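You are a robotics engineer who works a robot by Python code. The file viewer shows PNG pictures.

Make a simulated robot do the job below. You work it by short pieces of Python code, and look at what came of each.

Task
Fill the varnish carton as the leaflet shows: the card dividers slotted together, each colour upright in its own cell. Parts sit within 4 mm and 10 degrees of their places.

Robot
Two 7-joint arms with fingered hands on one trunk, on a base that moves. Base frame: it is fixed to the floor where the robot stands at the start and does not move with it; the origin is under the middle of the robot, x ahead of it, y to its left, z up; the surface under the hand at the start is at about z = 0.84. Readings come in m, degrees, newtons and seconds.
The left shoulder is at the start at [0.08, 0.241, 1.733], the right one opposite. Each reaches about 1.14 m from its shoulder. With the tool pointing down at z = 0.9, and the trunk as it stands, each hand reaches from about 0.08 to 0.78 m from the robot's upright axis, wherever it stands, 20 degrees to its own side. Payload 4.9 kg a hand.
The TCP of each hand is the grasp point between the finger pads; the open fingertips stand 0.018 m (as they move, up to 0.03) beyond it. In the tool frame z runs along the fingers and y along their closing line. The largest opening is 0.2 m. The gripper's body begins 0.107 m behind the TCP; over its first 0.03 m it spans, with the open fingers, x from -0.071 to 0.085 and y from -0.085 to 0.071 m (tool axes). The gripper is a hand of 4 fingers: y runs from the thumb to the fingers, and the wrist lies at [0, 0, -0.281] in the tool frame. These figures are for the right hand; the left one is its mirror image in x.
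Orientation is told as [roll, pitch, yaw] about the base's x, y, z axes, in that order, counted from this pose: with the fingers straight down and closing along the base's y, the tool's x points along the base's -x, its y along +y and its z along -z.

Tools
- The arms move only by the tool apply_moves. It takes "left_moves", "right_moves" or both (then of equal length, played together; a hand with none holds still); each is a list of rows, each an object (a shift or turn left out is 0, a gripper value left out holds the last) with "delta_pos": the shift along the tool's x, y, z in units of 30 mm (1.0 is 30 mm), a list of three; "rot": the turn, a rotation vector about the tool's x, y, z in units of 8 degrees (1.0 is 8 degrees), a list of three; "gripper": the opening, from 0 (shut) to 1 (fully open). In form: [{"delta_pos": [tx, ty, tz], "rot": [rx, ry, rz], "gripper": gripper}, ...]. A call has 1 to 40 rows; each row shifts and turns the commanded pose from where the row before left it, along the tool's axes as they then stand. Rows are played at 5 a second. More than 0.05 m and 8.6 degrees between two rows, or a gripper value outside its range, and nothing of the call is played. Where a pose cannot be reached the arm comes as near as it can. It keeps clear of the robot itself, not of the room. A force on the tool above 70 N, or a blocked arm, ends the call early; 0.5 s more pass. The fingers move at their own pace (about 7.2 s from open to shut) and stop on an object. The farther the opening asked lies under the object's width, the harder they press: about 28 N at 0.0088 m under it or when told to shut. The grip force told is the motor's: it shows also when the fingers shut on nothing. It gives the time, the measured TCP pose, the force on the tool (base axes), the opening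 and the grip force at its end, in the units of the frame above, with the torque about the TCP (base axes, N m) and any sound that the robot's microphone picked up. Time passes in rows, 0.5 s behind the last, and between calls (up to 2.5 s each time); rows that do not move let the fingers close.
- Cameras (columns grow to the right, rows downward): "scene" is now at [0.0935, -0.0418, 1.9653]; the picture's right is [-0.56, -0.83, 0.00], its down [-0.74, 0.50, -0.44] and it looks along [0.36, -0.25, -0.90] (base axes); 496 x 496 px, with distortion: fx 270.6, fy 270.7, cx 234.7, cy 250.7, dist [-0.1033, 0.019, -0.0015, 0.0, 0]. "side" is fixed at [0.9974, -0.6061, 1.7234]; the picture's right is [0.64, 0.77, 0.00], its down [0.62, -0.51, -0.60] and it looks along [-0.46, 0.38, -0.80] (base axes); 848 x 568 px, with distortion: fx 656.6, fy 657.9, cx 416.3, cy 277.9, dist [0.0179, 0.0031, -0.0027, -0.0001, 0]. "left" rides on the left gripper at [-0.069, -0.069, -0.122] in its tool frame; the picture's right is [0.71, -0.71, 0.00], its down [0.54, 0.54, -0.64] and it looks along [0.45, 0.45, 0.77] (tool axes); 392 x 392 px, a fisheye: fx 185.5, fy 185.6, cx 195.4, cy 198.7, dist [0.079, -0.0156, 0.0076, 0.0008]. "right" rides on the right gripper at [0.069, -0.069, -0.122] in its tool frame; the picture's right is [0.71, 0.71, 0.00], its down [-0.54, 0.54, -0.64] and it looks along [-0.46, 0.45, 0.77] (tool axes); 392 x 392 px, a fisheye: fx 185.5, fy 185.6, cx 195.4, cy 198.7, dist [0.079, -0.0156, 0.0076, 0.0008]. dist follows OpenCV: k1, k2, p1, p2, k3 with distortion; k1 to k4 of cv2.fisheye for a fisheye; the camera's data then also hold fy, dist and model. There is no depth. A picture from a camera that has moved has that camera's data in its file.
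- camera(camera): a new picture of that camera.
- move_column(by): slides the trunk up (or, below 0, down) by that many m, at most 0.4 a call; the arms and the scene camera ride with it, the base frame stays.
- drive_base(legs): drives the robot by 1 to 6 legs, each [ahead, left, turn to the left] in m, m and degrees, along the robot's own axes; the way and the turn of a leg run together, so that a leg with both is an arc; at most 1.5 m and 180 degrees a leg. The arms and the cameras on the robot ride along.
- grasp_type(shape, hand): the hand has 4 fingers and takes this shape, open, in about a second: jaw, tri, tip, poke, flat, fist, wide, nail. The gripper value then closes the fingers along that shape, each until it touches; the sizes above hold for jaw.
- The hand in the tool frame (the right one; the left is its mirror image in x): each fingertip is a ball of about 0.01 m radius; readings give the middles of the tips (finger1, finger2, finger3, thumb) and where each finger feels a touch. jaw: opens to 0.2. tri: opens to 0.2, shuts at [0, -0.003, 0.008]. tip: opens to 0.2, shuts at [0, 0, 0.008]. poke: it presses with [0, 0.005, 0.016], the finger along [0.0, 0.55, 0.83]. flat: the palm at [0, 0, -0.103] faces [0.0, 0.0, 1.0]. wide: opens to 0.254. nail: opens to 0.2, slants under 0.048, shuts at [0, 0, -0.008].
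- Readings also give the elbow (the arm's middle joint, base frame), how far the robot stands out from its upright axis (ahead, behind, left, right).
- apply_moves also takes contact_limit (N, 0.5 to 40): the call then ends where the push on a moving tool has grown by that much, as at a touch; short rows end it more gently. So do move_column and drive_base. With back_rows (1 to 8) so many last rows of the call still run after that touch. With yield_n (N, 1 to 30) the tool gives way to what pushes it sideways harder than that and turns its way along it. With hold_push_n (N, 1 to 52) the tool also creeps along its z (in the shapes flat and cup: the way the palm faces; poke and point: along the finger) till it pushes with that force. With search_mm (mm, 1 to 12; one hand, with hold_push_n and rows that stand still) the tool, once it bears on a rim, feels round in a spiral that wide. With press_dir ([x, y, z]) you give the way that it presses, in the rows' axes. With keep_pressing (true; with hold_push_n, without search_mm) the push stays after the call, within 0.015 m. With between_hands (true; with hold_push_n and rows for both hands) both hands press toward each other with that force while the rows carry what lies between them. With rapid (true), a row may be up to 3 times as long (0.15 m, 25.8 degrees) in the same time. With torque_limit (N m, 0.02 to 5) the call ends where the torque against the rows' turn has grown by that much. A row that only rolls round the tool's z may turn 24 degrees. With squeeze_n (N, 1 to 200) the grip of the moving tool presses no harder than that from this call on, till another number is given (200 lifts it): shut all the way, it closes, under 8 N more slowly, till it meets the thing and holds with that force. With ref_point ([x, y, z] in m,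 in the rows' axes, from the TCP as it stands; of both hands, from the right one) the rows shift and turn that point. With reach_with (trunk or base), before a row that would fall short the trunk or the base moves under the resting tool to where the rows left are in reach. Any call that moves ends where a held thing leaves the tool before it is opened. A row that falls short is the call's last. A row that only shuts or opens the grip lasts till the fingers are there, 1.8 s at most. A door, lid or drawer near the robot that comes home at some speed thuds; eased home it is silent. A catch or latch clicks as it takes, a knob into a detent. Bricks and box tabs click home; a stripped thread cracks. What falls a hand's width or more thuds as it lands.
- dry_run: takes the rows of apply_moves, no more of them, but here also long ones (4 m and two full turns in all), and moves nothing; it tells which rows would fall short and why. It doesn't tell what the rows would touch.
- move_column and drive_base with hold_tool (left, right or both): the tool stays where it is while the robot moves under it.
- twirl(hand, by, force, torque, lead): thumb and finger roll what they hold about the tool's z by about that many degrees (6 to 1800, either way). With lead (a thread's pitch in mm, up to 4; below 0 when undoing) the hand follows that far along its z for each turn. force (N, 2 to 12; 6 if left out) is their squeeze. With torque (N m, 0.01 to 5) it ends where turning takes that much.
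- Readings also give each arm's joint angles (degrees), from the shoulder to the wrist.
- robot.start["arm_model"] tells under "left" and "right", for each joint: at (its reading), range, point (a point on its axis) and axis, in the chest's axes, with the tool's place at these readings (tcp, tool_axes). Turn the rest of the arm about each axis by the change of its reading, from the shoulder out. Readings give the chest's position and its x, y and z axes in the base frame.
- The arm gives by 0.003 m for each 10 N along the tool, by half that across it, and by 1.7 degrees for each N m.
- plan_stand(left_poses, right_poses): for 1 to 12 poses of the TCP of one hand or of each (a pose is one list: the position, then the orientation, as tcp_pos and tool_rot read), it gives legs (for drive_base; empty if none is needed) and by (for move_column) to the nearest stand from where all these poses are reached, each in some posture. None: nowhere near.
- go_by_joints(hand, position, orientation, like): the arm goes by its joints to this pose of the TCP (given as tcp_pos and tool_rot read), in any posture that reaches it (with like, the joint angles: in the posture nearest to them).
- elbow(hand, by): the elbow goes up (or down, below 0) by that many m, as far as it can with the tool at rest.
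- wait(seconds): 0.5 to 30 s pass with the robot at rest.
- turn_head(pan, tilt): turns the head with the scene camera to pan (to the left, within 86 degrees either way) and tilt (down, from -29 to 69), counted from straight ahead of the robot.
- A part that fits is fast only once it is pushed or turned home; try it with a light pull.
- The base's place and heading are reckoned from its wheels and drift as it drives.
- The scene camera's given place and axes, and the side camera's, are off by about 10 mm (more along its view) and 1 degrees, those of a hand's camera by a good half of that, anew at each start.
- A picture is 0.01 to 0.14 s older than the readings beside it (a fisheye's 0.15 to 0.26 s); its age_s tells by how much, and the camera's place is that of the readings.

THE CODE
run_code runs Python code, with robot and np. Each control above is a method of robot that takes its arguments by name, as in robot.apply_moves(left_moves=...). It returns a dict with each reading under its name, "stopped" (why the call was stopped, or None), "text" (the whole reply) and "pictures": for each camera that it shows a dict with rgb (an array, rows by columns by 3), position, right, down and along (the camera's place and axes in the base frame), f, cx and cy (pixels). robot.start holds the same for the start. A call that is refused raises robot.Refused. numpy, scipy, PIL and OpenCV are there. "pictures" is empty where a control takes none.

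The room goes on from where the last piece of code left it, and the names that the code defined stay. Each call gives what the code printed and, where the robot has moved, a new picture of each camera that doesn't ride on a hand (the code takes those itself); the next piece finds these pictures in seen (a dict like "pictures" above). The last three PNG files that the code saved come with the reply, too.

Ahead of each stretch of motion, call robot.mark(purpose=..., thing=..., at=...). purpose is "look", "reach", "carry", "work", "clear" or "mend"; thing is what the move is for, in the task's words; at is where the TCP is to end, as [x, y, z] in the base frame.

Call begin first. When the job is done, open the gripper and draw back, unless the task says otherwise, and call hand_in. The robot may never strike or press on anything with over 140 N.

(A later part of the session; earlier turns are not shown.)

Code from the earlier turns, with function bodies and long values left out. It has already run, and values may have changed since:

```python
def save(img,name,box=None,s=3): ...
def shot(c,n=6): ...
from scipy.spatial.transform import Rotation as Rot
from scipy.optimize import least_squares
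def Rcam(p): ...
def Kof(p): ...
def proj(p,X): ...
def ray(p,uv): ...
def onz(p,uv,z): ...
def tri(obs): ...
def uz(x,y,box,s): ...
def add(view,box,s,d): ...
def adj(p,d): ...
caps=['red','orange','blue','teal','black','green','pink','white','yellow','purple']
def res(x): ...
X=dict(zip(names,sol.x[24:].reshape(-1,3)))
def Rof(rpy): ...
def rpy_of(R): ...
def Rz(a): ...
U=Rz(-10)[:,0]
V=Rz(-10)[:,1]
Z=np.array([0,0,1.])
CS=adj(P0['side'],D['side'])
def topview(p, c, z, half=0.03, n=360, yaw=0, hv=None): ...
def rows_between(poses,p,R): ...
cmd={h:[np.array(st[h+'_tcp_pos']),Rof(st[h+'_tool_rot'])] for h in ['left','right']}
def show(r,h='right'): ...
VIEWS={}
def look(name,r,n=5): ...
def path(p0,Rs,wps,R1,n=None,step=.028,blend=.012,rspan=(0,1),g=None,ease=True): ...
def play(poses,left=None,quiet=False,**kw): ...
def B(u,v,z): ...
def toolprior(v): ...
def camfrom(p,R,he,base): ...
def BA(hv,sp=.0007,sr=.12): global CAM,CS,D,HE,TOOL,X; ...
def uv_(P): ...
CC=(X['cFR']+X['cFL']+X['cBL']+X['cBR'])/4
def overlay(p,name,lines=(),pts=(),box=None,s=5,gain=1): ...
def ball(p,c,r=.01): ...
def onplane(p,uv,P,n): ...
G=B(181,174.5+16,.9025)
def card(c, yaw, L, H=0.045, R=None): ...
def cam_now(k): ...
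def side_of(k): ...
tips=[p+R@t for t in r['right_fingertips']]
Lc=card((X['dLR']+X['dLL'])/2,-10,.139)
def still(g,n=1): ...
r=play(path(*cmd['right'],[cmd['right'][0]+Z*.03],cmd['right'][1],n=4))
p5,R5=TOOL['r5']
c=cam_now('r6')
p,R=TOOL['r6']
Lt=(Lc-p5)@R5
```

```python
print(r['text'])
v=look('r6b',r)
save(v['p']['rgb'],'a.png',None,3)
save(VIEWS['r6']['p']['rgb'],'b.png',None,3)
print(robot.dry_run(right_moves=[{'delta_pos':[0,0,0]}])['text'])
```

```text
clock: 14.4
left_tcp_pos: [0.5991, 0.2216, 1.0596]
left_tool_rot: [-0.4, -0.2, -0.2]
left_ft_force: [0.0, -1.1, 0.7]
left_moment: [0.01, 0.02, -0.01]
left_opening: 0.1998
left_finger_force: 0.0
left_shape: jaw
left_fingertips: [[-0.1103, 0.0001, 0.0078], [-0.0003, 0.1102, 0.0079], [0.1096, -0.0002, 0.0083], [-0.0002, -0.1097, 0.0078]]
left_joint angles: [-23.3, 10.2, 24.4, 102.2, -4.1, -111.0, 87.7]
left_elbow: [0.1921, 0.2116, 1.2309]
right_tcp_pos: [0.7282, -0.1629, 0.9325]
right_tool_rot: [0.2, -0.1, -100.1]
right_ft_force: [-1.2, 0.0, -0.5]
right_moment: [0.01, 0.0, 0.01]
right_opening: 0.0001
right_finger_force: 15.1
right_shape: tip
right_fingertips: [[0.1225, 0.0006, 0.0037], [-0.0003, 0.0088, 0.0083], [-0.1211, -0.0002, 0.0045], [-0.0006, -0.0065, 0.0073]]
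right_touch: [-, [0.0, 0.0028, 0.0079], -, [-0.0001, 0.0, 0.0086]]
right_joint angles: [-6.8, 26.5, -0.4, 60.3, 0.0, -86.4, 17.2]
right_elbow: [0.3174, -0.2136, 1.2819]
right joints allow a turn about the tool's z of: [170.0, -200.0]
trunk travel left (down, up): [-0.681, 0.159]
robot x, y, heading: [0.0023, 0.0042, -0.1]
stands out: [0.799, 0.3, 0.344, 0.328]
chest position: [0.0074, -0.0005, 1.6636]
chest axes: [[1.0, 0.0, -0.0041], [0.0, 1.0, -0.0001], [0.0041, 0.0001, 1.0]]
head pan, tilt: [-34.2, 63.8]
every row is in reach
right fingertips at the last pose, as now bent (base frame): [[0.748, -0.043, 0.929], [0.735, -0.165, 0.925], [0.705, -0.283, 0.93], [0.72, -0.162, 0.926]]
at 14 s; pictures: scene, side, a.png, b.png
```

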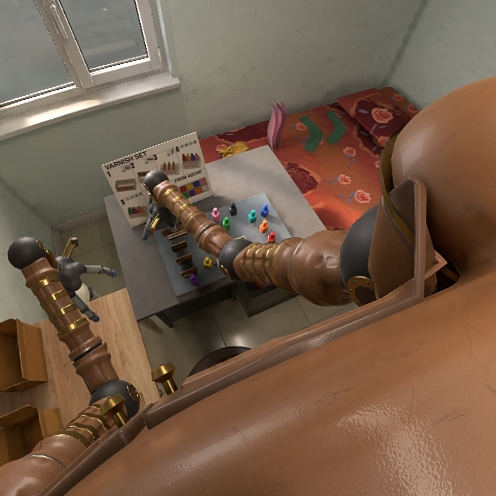

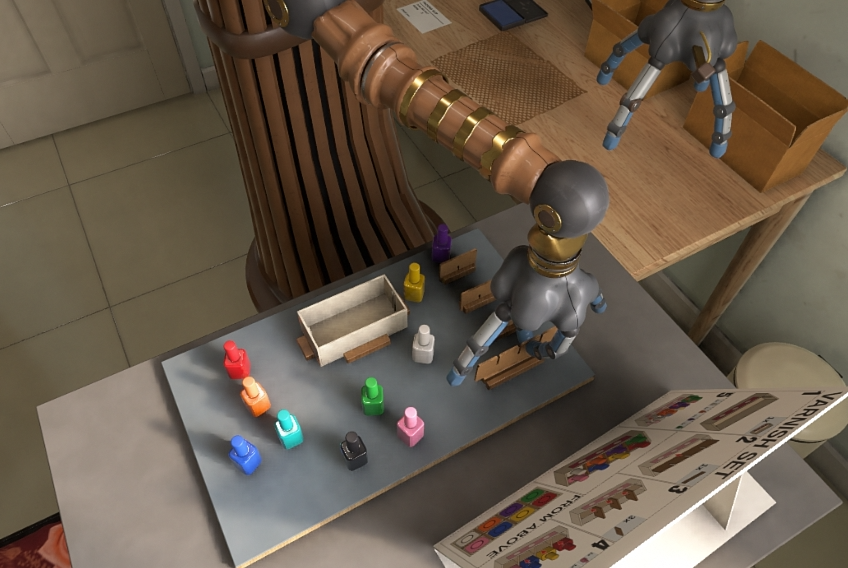

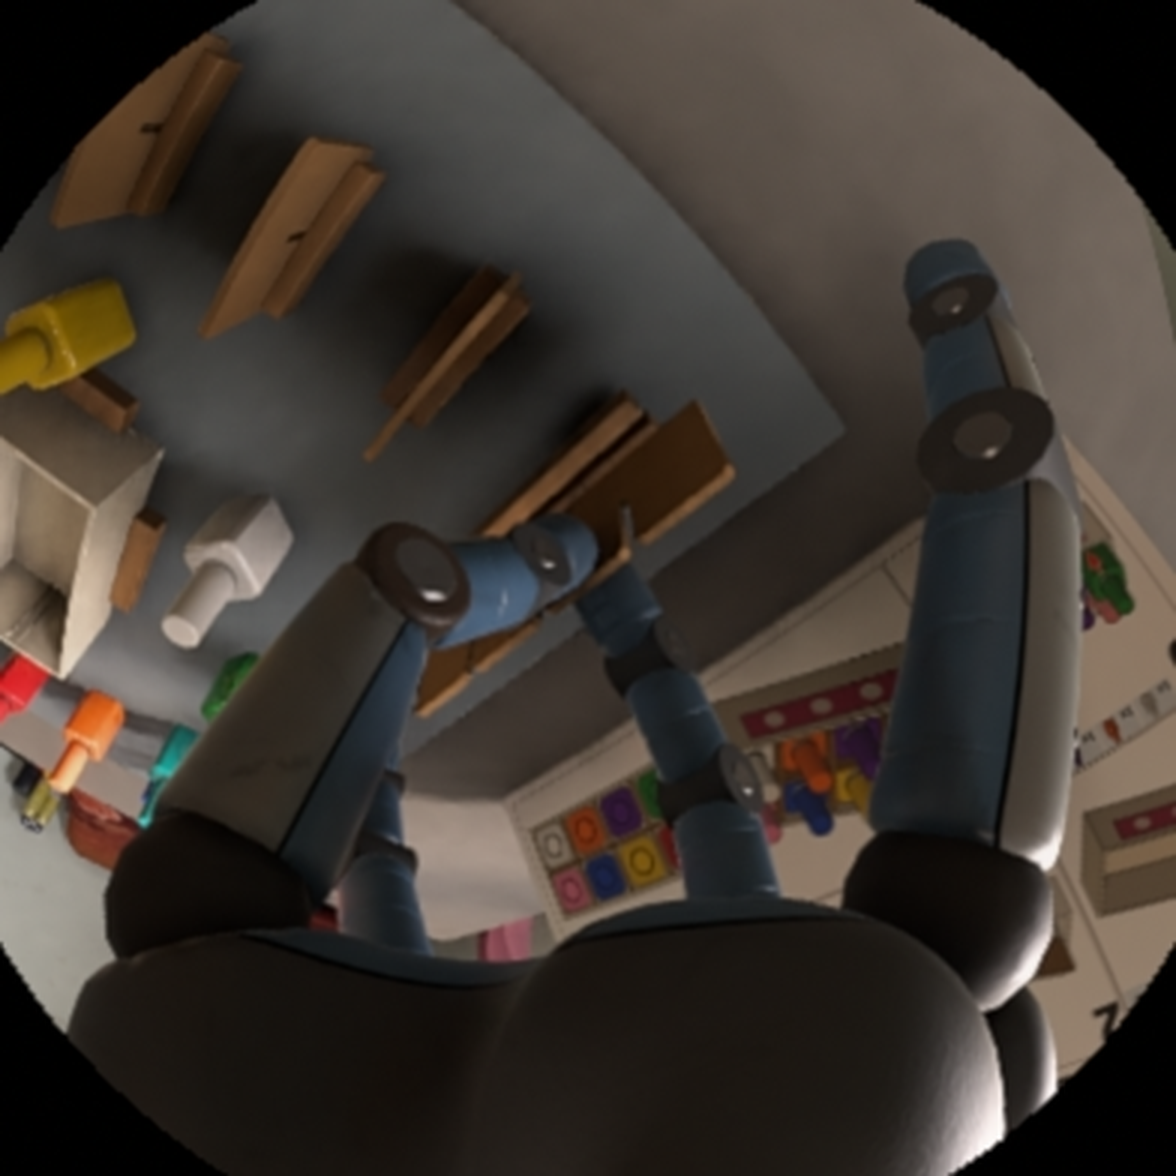

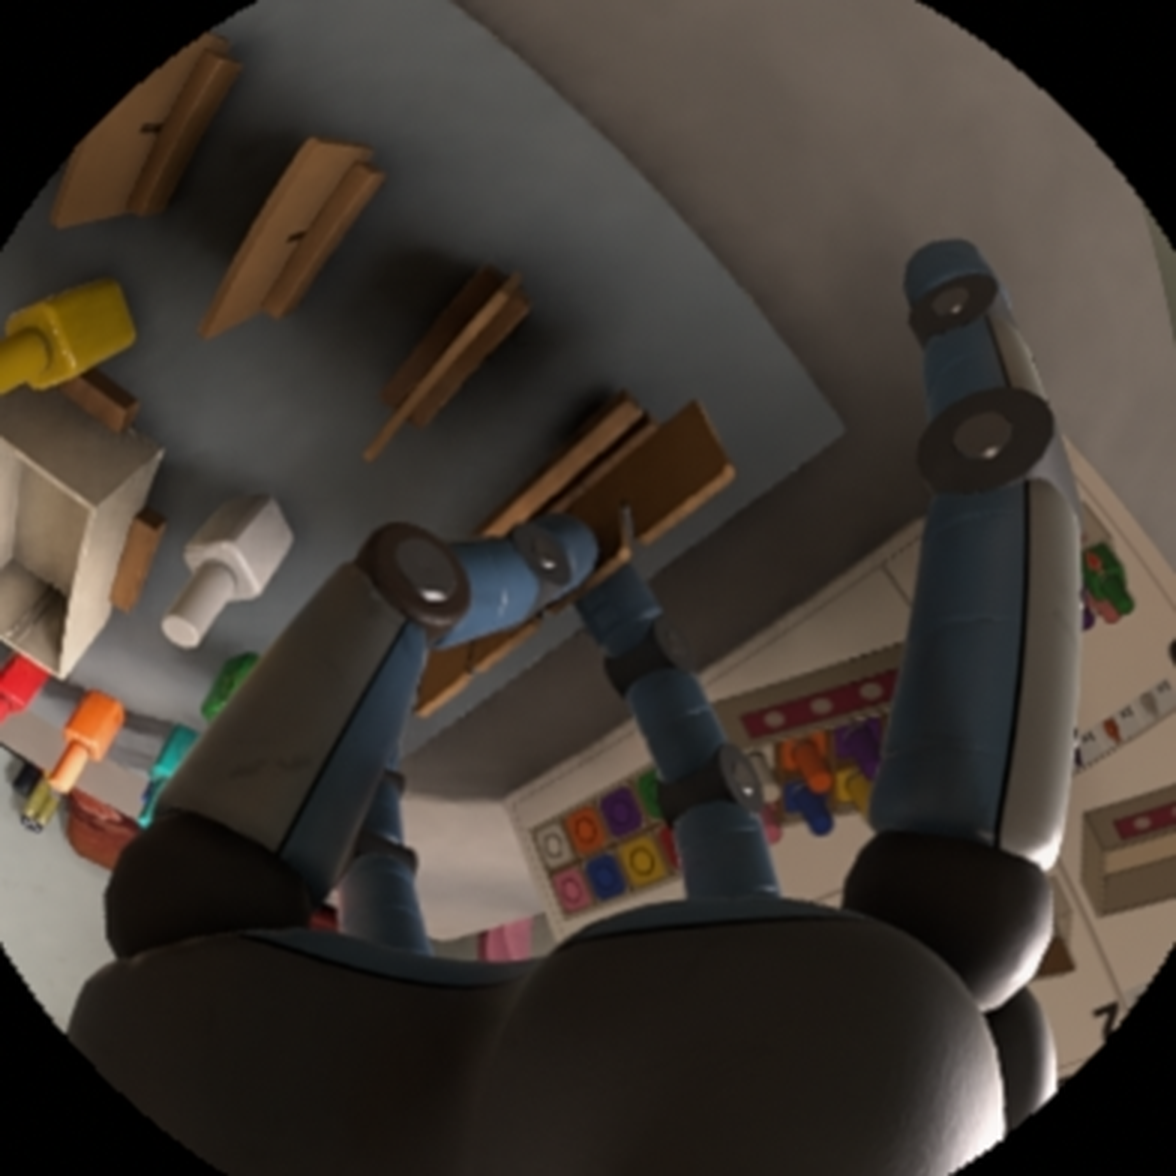

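```python
A=B(-1,16,.963)
ps=path(*cmd['right'],[B(170,186,.995),B(10,26,.995),A],Rof([0,0,-100]),step=.025,blend=.012)
print(len(ps),[uv_(q[0]).tolist() for q in ps])
r=play(ps[:5]); print(r['right_fingertips'],r.get('right_touch'))
```

```text
16 [[180.2, 190.2, 937.3], [177.8, 189.2, 950.6], [174.0, 187.6, 971.8], [165.6, 181.3, 991.9], [149.1, 165.1, 995.0], [132.5, 148.5, 995.0], [115.8, 131.8, 995.0], [99.2, 115.2, 995.0], [82.6, 98.6, 995.0], [65.9, 81.9, 995.0], [49.3, 65.3, 995.0], [32.7, 48.7, 995.0], [16.1, 32.2, 993.2], [4.9, 21.4, 979.2], [0.5, 17.4, 967.3], [-1.0, 16.0, 963.0]]
15.9 stop: None | pos [0.6909, -0.1825, 0.9981] rot [0.4, 0.0, -100.0] F [-0.1, -0.1, -0.6] M [0.04, 0.02, 0.01] open 0.0001 grip 15.1
   meas-cmd mm [0.1 0.4 3.1] cmd rot [   0.    0. -100.]
    ["right joints allow a turn about the tool's z of: [170.0, -200.0]"]
[[0.1225, 0.0006, 0.0037], [-0.0003, 0.0088, 0.0083], [-0.1211, -0.0002, 0.0045], [-0.0006, -0.0065, 0.0073]] [None, [0.0003, 0.0027, 0.0073], None, [0.0, -0.0005, 0.0085]]
at 16 s; pictures: scene, side
```

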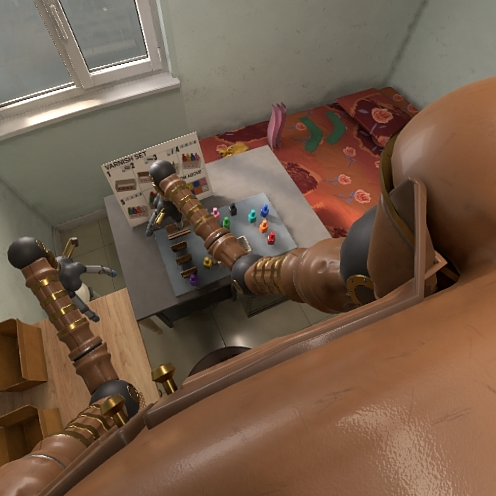

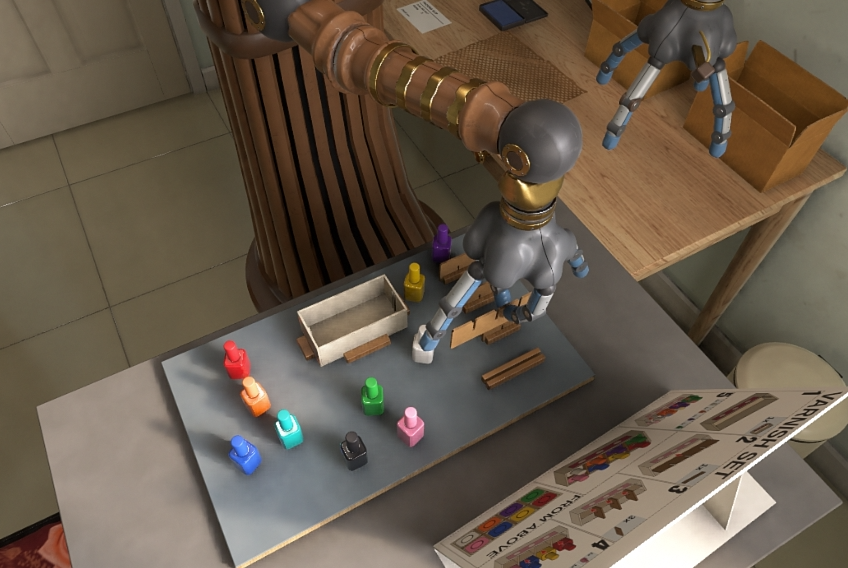

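```python
v=look('r7',r)
r=play(ps[5:]+[ps[-1]],squeeze_n=8); print(r['right_fingertips'],r.get('right_touch'))
v=look('r8',r)
c=cam_now('r8'); p,R=TOOL['r8']; print(uv_(p),rpy_of(R))
def rim(z=None,hu=37.4,hv=73.4):
    z=z or CC[2]; return np.array([B(a*hu,b*hv,z) for a,b in [(-1,-1),(-1,1),(1,1),(1,-1),(-1,-1)]])
overlay(c,'a.png',[],[],(90,90,290,270),7,1.4)
overlay(c,'b.png',[rim(),p+Lt@R.T],[X[k] for k in caps],None,3,1.4)
overlay(side_of('r8'),'c.png',[],[],(285,230,445,375),9,1.2)
```

```text
18.4 stop: None | pos [0.5173, -0.3031, 0.9649] rot [0.1, 0.0, -100.1] F [-0.6, -0.4, 0.1] M [-0.02, -0.04, -0.03] open 0.0001 grip 7.5
   meas-cmd mm [0.2 0.5 1.9] cmd rot [   0.    0. -100.]
    ["right joints allow a turn about the tool's z of: [170.0, -170.0]"]
[[0.1157, 0.0, 0.0061], [0.0001, 0.0101, 0.0082], [-0.1151, -0.0008, 0.0062], [-0.0003, -0.008, 0.0085]] [None, [-0.0001, 0.0018, 0.0088], None, [0.0002, -0.0003, 0.0076]]
[-7.000e-01  1.600e+01  9.643e+02] [ 7.22510752e-02 -6.18224102e-02 -1.00083533e+02]
at 18 s; pictures: scene, side, a.png, b.png, c.png
```

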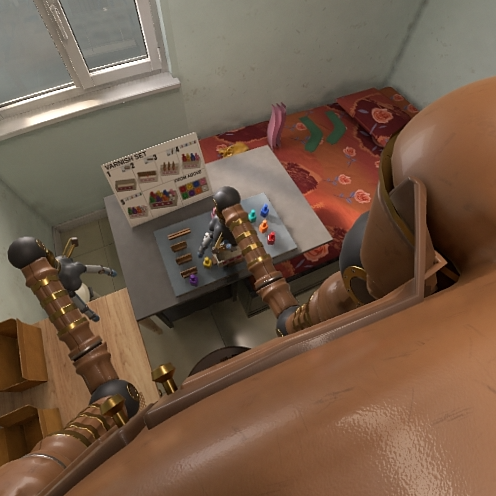

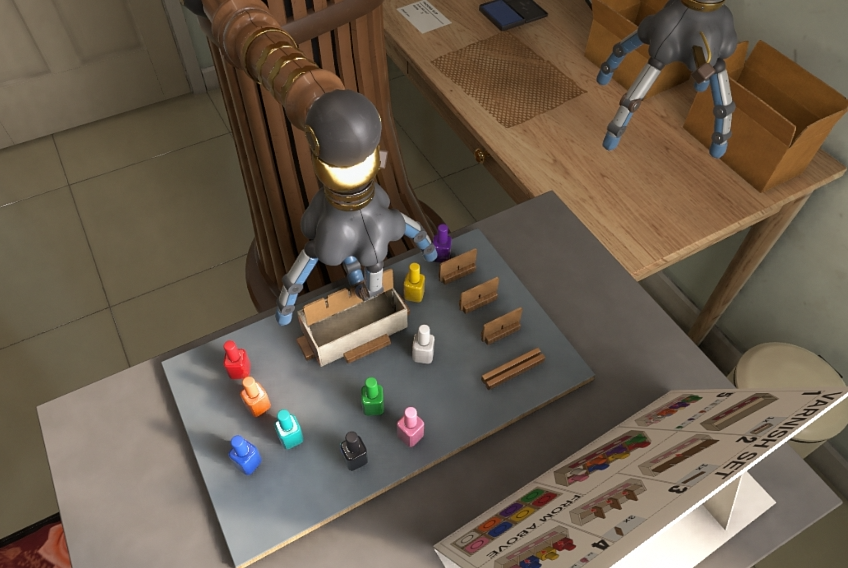

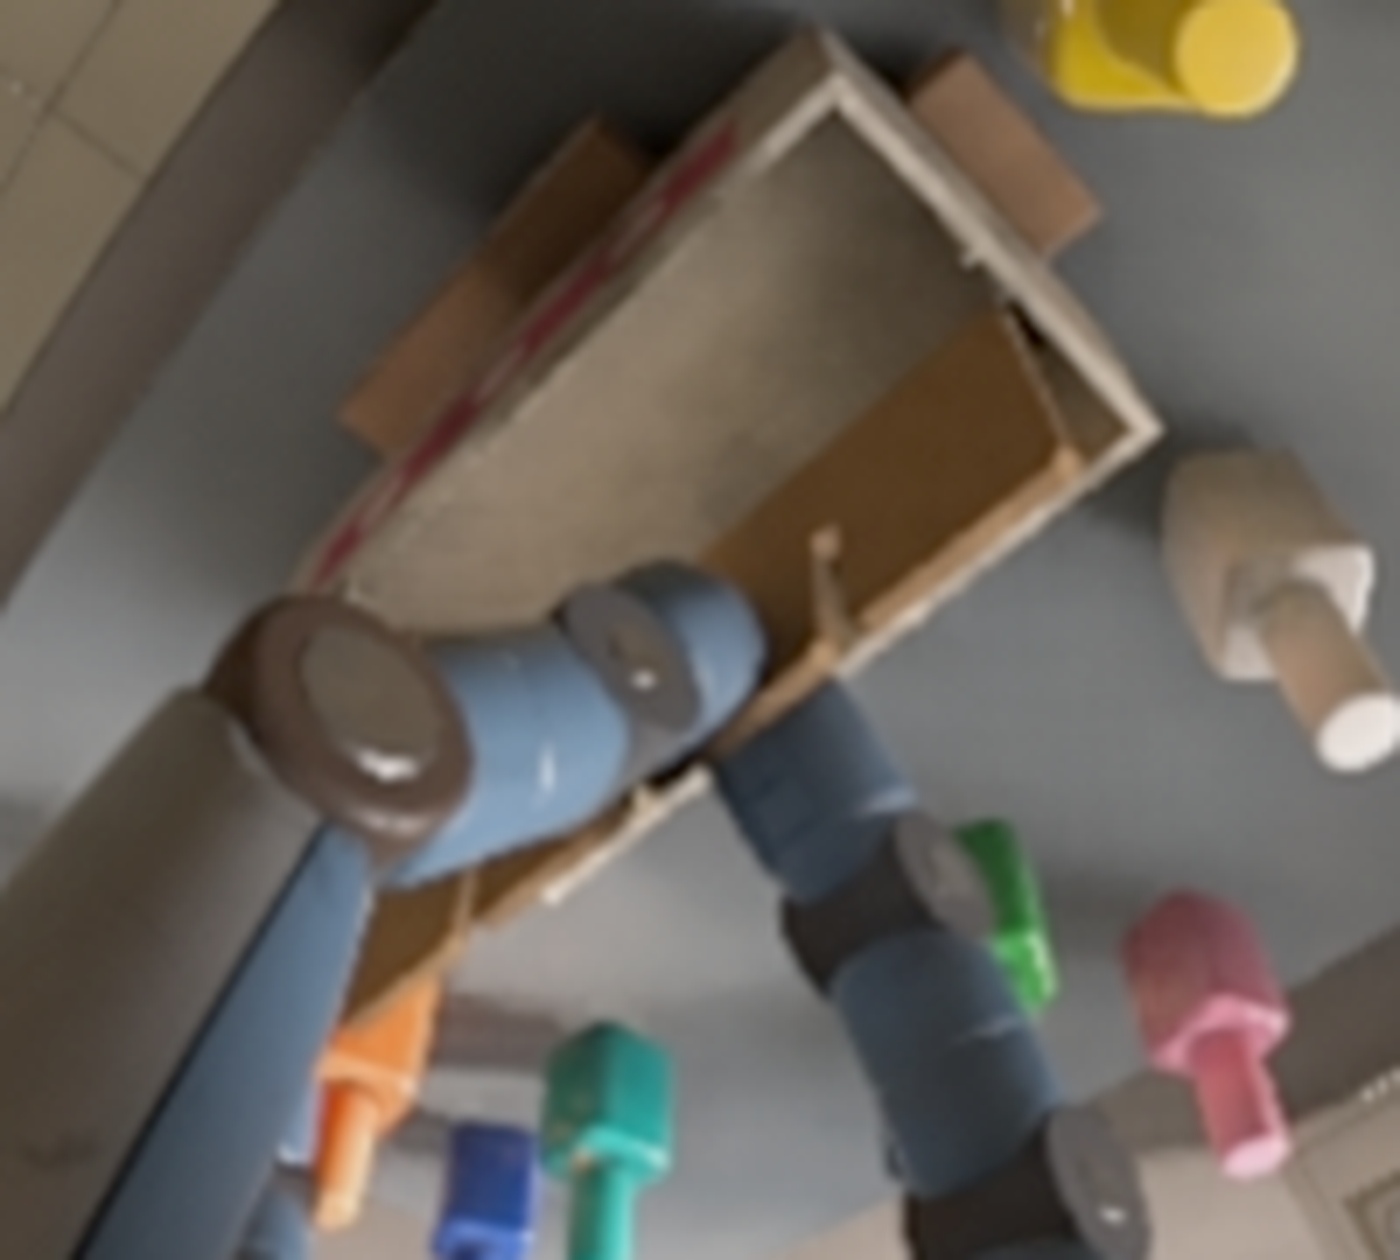

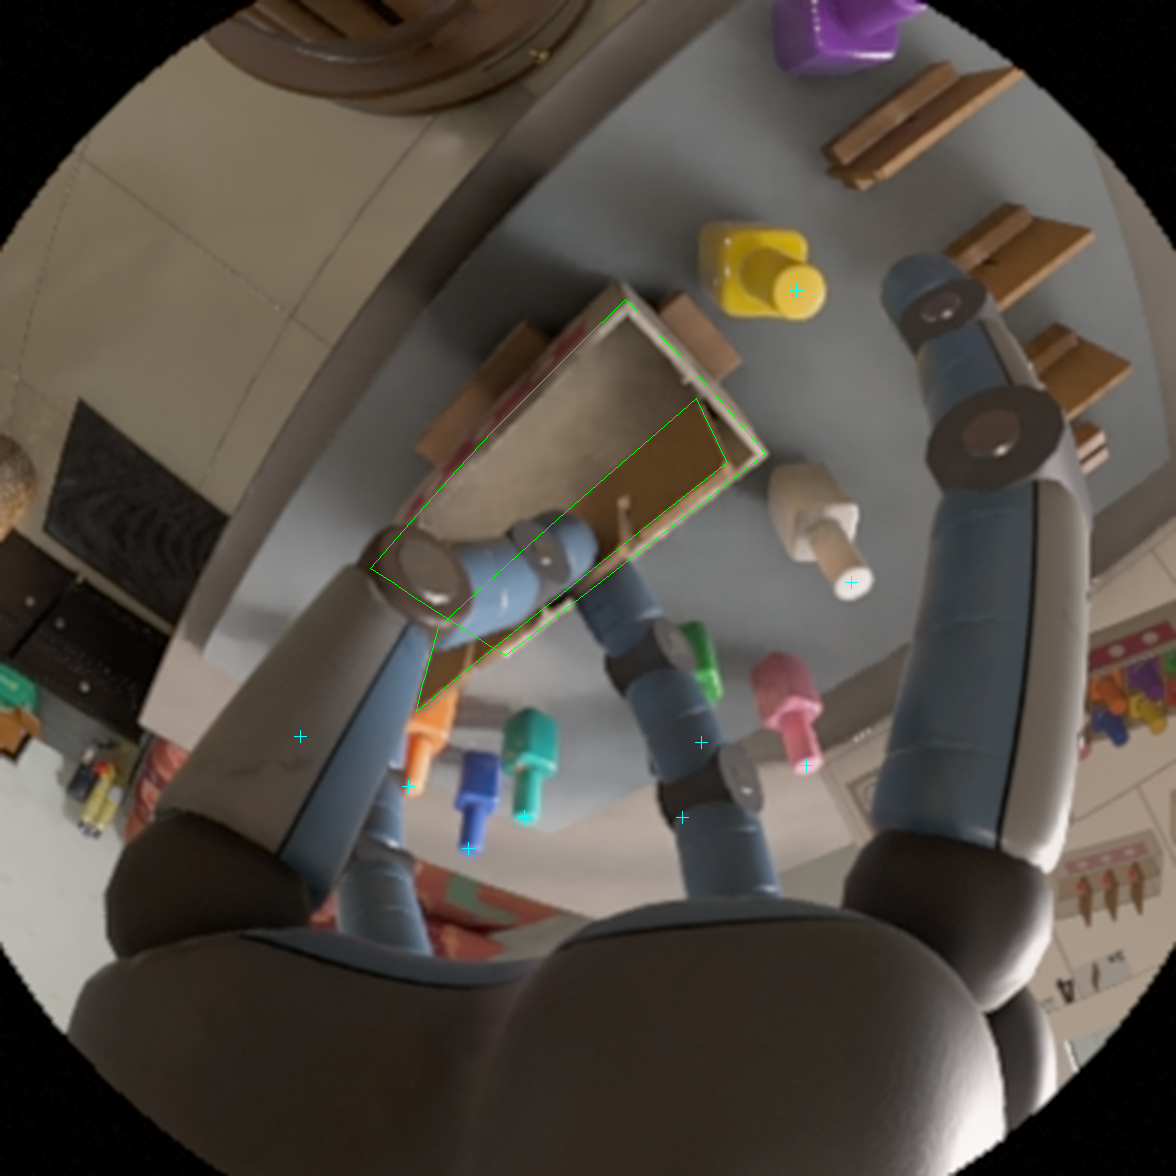

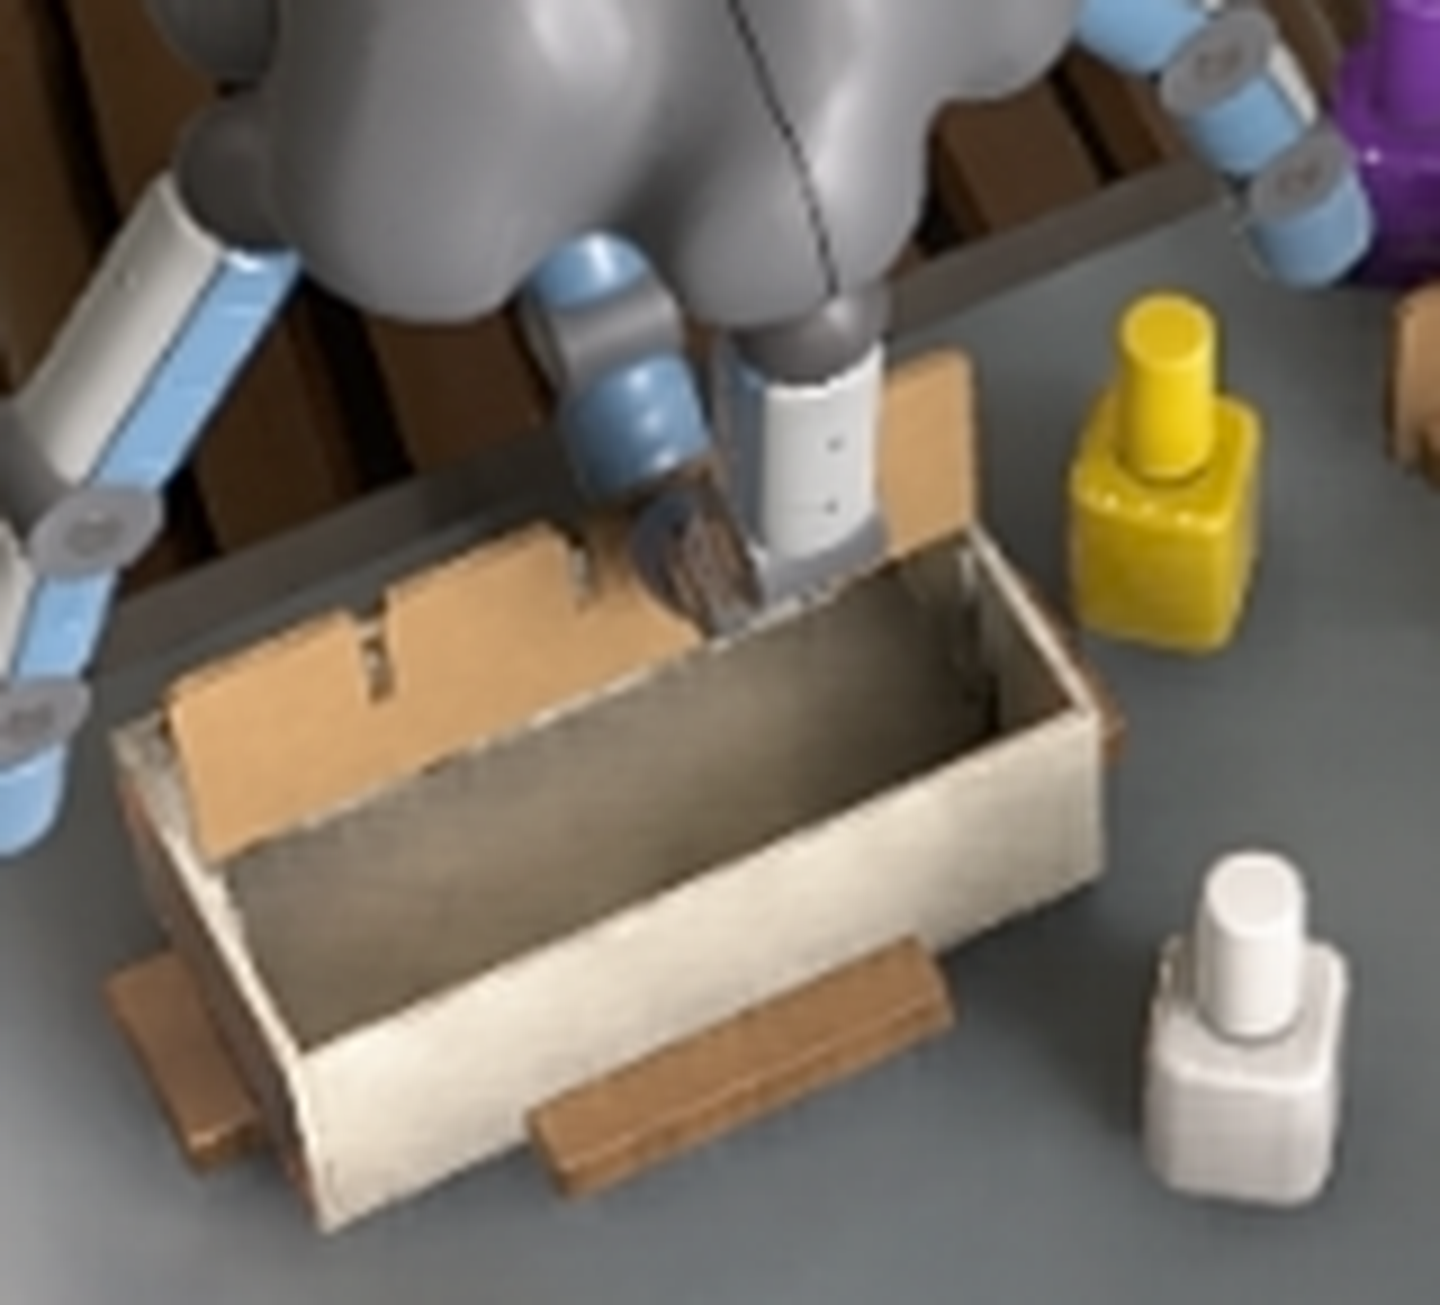

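```python
add('r8',(90,90),7,dict(cFL=(838,70),cBL=(1163,430),yellow=(1237,52),white=(1357,732),pink=(1253,1153),orange=(337,1210)))
add('r8',(0,0),3,dict(d2L=(1093,233),d3L=(1129,366),blue=(470,849),teal=(526,818)))
add('r4',(90,80),6,dict(dLL=(910,447),dLR=(289,939),bBL=(1214,455),d3L=(438,148)))
add('r6',(110,110),7,dict(d3R=(85,302)))
add('r6',(0,0),3,dict(bBL=(847,430),white=(181,629),d2R=(202,335),d2L=(312,141),d1R=(54,224),cBLb=(163,454),cBL=(93,508),cBR=(62,677)))
HV=['r0','r1','r2','r3','r4','r6','r8']
BA(HV)
CC=(X['cFR']+X['cFL']+X['cBL']+X['cBR'])/4; print(CC)
for k in X: print(k,uv_(X[k]),end='; ')
print()
np.set_printoptions(suppress=True)
for k,qs in [('r8',[(938,307),(991,433)]),('r6',[(950,302),(982,435)])]:
    p,R=TOOL[k]
    for q,w in zip(qs,[-.011,-.0125]): print(k,(R.T@(onplane(CAM[k],uz(*q,(0,0),3),p+R[:,1]*w,R[:,1])-p)*1e3).round(1))
p,R=TOOL['r8']
for q,w in [((1297,178),.011),((1218,62),.0125)]: print('side',(R.T@(onplane(CS,uz(*q,(285,230),9),p+R[:,1]*w,R[:,1])-p)*1e3).round(1))
def fitcard(obs,c0,yaw,L,H=.0455,free=True):
    def f(x):
        Rr=Rz(yaw)@Rot.from_rotvec(x[3:6]).as_matrix(); r=[]
        for cam,(t,a,b),q in obs: r+=list((proj(cam,c0+x[:3]+Rr@[t*.0013,a*(L+x[6])/2,-b*(H+x[7])])-q)/.4)
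        return np.r_[r,x[6:]/(.001 if free else 1e-5),x[3:6]/np.radians(2)]
    s=least_squares(f,np.zeros(8),x_scale=.01); x=s.x; Rr=Rz(yaw)@Rot.from_rotvec(x[3:6]).as_matrix()
    Q=card(c0+x[:3],0,L+x[6],H+x[7],Rr)
    print('res',(s.fun[:-5]*.4).round(1),'rot',np.degrees(x[3:6]).round(2),'L,H',L+x[6],H+x[7]); print(uv_(Q[:4]))
    return Q
c=CAM['r8']
obs=[(c,(-.5,1,1),uz(1000,311,(90,90),7)),(c,(0,1,0),uz(1077,457,(90,90),7)),(c,(0,-1,0),uz(212,897,(110,110),7))]+[(CS,k,uz(*q,(285,230),9)) for k,q in [((0,-1,0),(166,692)),((1,-1,1),(212,864)),((0,1,0),(966,349)),((1,1,1),(975,522))]]
Q=fitcard(obs,B(0,0,.962),-10,.139); print(uv_(p),uv_(cmd['right'][0]))
im=np.hstack([topview(CAM['r8'],CC,CC[2],.05,500,-10,.09),]);im=np.vstack([im,topview(CAM['r2'],CC,CC[2],.05,500,-10,.09)])
save(im,'a.png',None,1.4)
overlay(cam_now('r7'),'b.png',[],[],None,3.5,1.3)
save(topview(CAM['r8'],X['yellow'],.898,.03,600,-10),'c.png',None,1)
```

```text
side rms 0.39 [('d1R', [-0.3, 1.4]), ('bBL', [0.4, -1.3])]
scene rms 0.22 []
left rms 0.25 []
r0 rms 0.3 [('purple', [0.1, 0.9]), ('dLR', [0.9, 0.9])]
r1 rms 0.37 [('cFR', [1.0, 0.0])]
r2 rms 0.28 []
r3 rms 0.44 [('cBL', [1.0, -0.3]), ('white', [1.4, -0.1])]
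r4 rms 0.27 []
r6 rms 0.43 [('cBR', [0.2, 0.8]), ('cBLb', [0.2, -1.3])]
r8 rms 0.4 [('orange', [-1.3, -0.3])]
HE [ 0.9 -0.4 -1.1] [-0.1   0.25  0.28] sd [1. 2. 2.] tool axes [ 1.4 -0.1 -0.6]
side [ 9.9 -1.   3.8] [-0.18 -0.03 -0.58]
r0 true-read [-0.4 -0.2  0.5] true-cam [-0.3 -0.4 -1.1] true-cmd  [ 0.1   0.08 -0.01]
r1 true-read [-0.  -0.3  0.3] true-cam [0.6 0.  0.4] true-cmd [-0.3 -0.4  0.9] [0.09 0.1  0.04]
r2 true-read [ 0.7  0.2 -1.3] true-cam [ 0.1  1.3 -0.7] true-cmd [-1.1  1.9  2.6] [-2.00e-02  4.00e-02 -4.98e+01]
r3 true-read [-0.5 -1.3 -0.1] true-cam [0.4 0.7 0.4] true-cmd [-1.2  0.8  0.5] [   0.12   -0.23 -100.12]
r4 true-read [ 0.7 -0.7  0.8] true-cam [ 0.2 -0.2 -0. ] true-cmd [0.9 0.1 0. ] [ 7.000e-02 -1.100e-01 -9.986e+01]
r6 true-read [-0.8 -0.1  0. ] true-cam [0.4 1.6 0.6] true-cmd [0.8 0.4 0. ] [   0.17   -0.21 -100.15]
r8 true-read [-0.4 -0.7 -0.7] true-cam [-0.6  0.5  0.6] true-cmd [-0.2 -0.2  1.2] [ 1.0000e-01 -3.0000e-02 -1.0006e+02]
[ 0.51542    -0.31986239  0.90551721]
cFR [-37.5 -73.5 905.5]; cFL [-37.2  73.4 905.4]; cBL [ 37.2  73.2 905.6]; cBR [ 37.5 -73.1 905.5]; purple [-58.  190.1 928.2]; yellow [-11.4 112.4 928.3]; white [ 93.4  70.  928.2]; green [132.8 -34.2 928.3]; pink [196.6  -8.2 928.2]; d1R [-14.3 161.2 899.6]; d1L [-14.7 228.3 899.7]; d2R [ 50.7 161.6 899.6]; d2L [ 50.4 227.9 899.7]; d3R [115.6 160.9 899.6]; d3L [115.5 228.6 899.5]; dLR [180.5 105.4 900.7]; dLL [180.8 242.9 900.7]; bFL [-81.9 277.4 855.5]; bBL [245.  277.8 855.5]; red [ -14.  -181.1  928.3]; orange [  52.9 -177.9  928.3]; teal [ 120.1 -155.4  928.2]; blue [ 124.9 -219.5  928.2]; black [190.2 -90.7 928.3]; bFR [ -84.  -278.2  855.5]; bBR [ 242.6 -276.4  855.6]; cBLb [ 38.   71.9 855.7]; 
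r8 [108.5 -11.  -19.9]
r8 [ 92.9 -12.5 -59.4]
r6 [110.7 -11.  -21.2]
r6 [ 91.8 -12.5 -58.6]
side [108.5  11.  -20.3]
side [ 92.7  12.5 -59.3]
res [ 0.3 -0.3 -0.1  0.1 -0.3  0.2  0.4  0.2 -0.1 -0.2 -0.3  0.1 -0.   0.2] rot [-0.13 -0.91  0.23] L,H 0.13916161925541837 0.04530334549805376
[[ -0.  -70.5 962.8]
 [ -0.6  68.6 962.5]
 [  0.1  68.5 917.2]
 [  0.7 -70.6 917.5]]
[ -1.3  16.1 964.2] [ -1.2  16.3 963. ]
at 18 s; pictures: a.png, b.png, c.png
```

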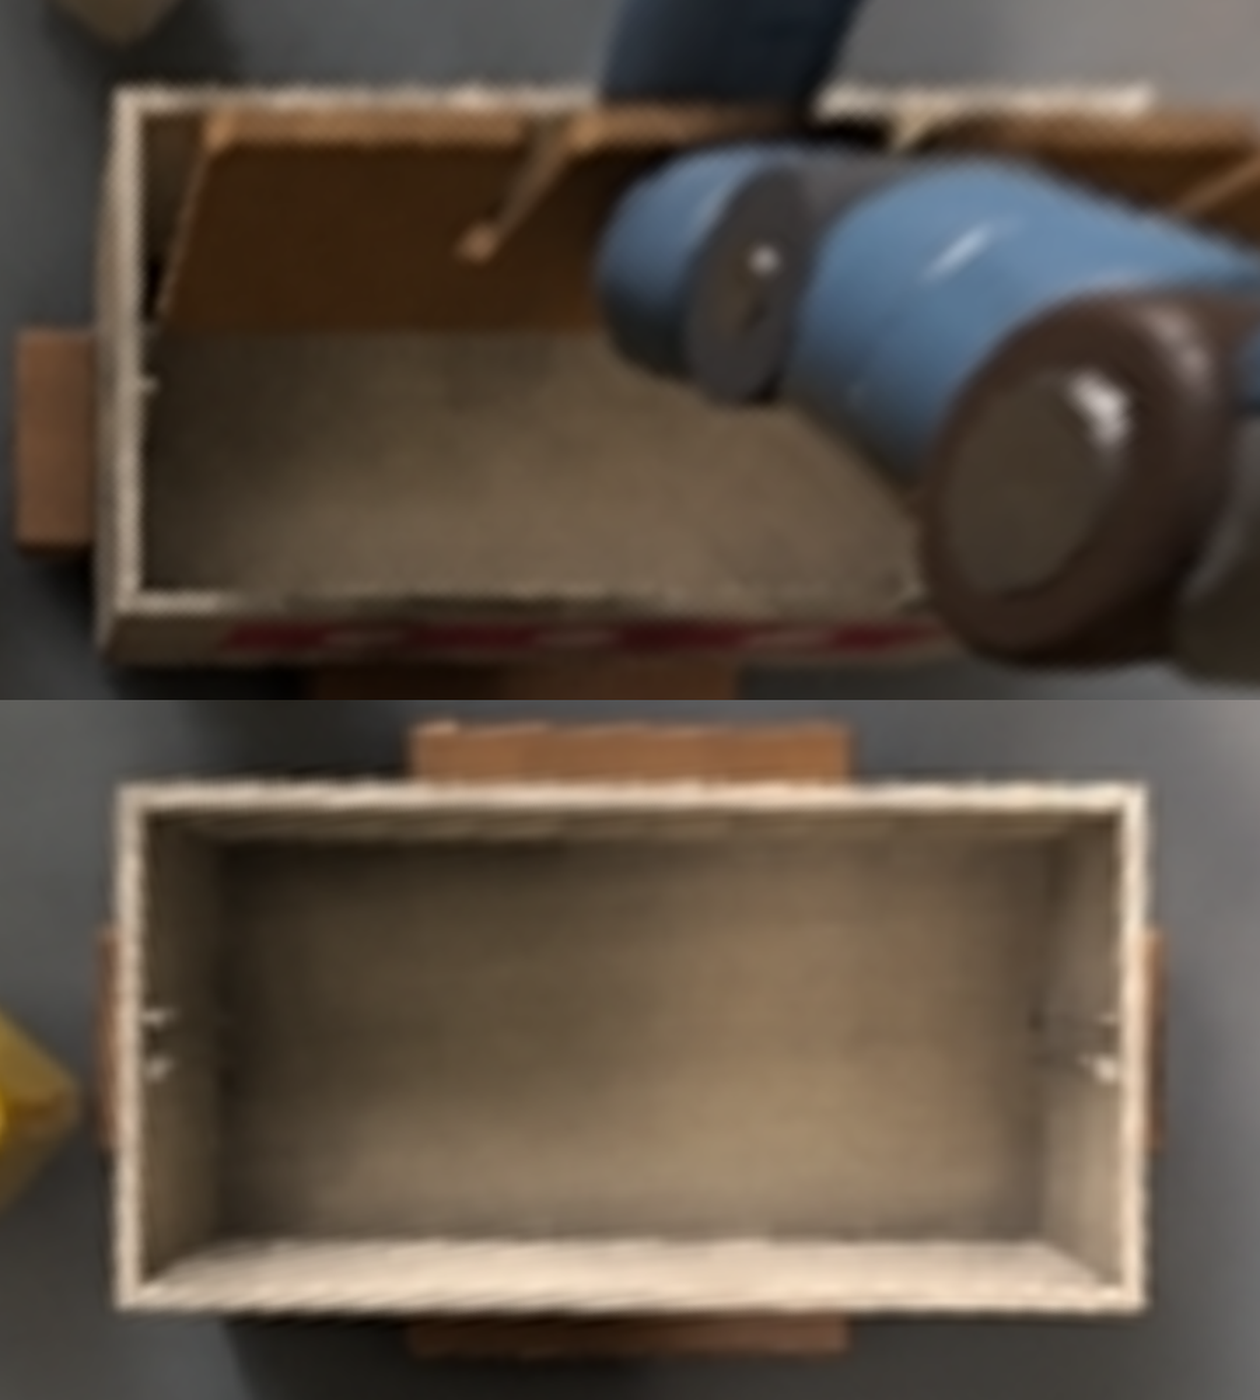

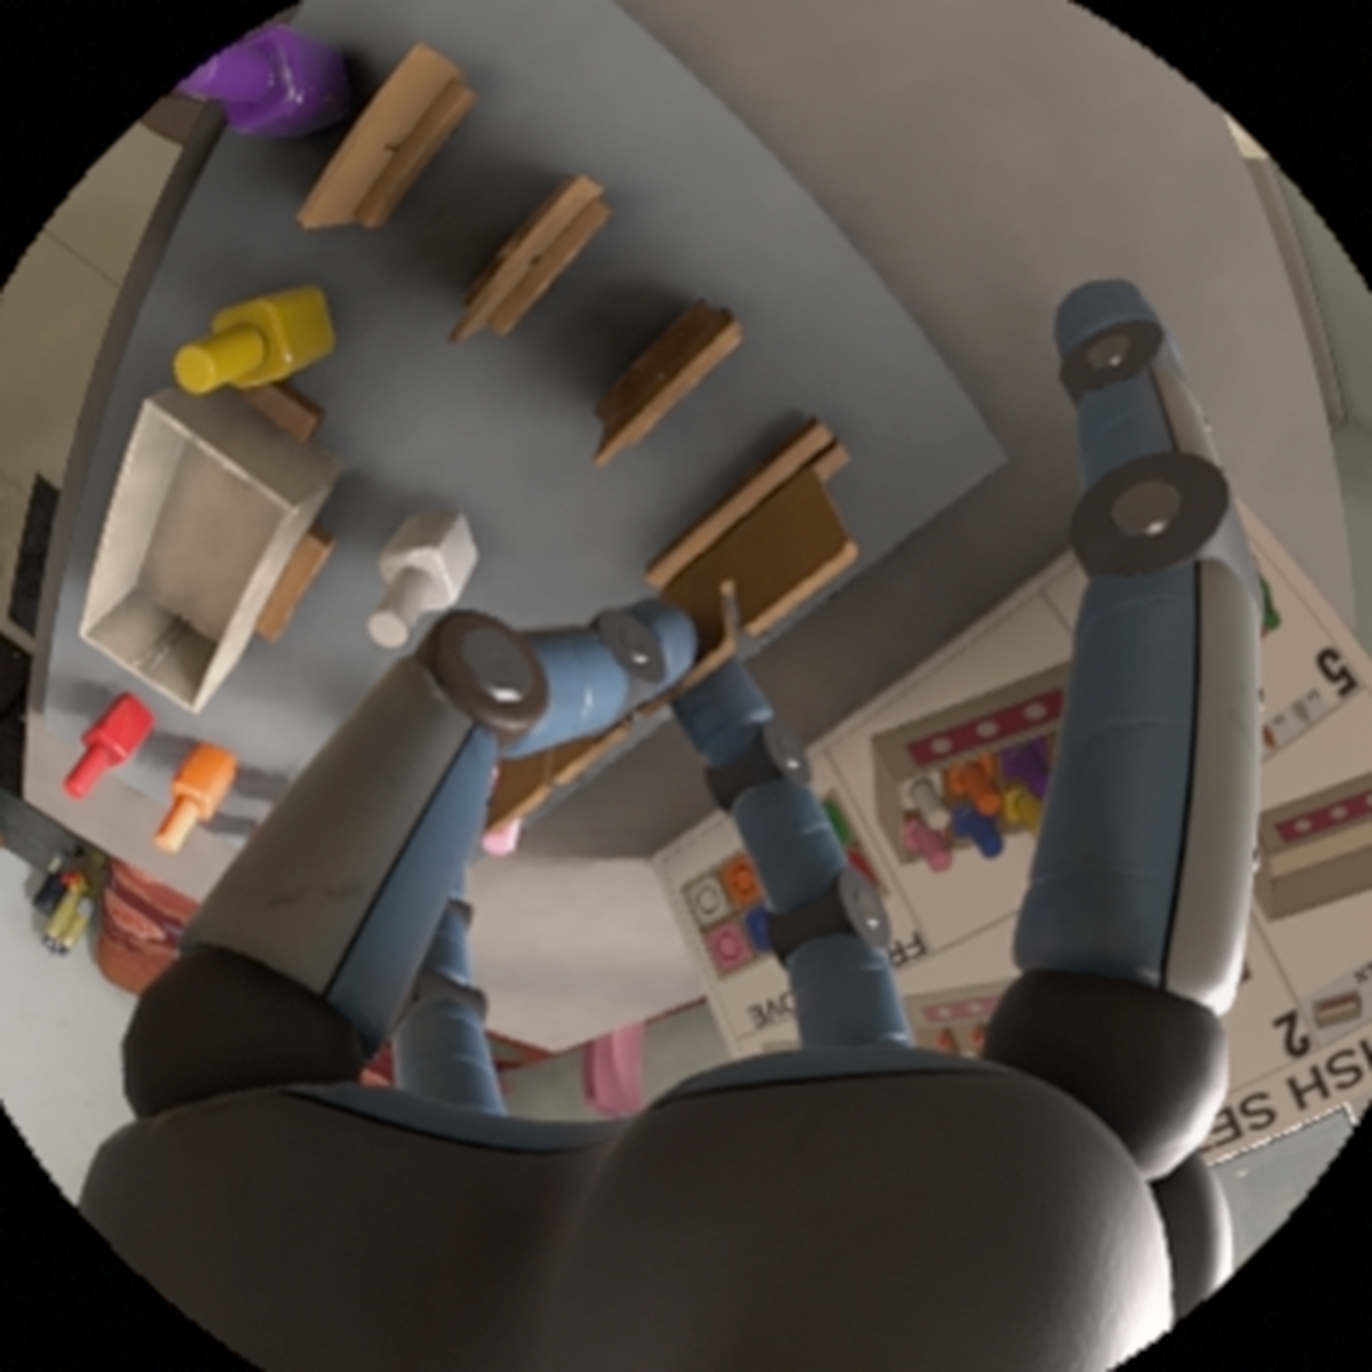

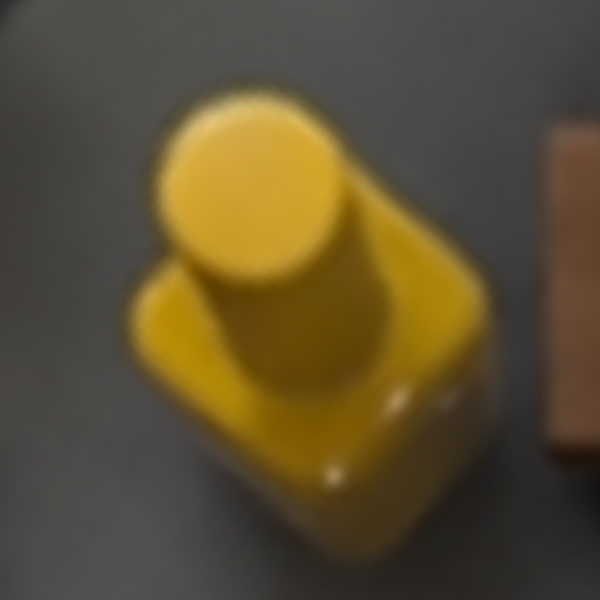

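```python
p0=cmd['right'][0]+V*.0009-U*.0002; E=p0.copy(); E[2]=.916
robot.mark(purpose='carry',thing='long card divider',at=E.tolist())
R1=Rof([0,0,-100.1])
ps=[(p0-Z*d,R1,None) for d in np.r_[.002,.005,.008,.0105,.013,.016,.020,.025,.030,.035,.04,.044,p0[2]-E[2]]]
r=play(ps,squeeze_n=19,contact_limit=3); print(r['right_fingertips'],r.get('right_touch'))
v=look('r9',r); c=cam_now('r9')
overlay(c,'a.png',[],[],(90,50,350,280),5.5,1.4)
overlay(side_of('r9'),'c.png',[],[],(285,230,445,375),9,1.2)
```

```text
21.4 stop: None | pos [0.5171, -0.3019, 0.9146] rot [0.1, 0.0, -100.1] F [-0.4, -0.6, -0.9] M [0.0, 0.02, 0.03] open 0.0001 grip 18.9
   meas-cmd mm [ 0.1  0.8 -1.4] cmd rot [   0.     0.  -100.1]
    ["right joints allow a turn about the tool's z of: [170.0, -170.0]"]
[[0.1168, 0.0006, 0.0054], [-0.0001, 0.0099, 0.0077], [-0.1175, 0.0005, 0.0062], [0.0004, -0.007, 0.008]] [None, [0.0006, 0.0031, 0.0086], None, [-0.0005, 0.0, 0.0087]]
at 21 s; pictures: scene, side, a.png, c.png
```

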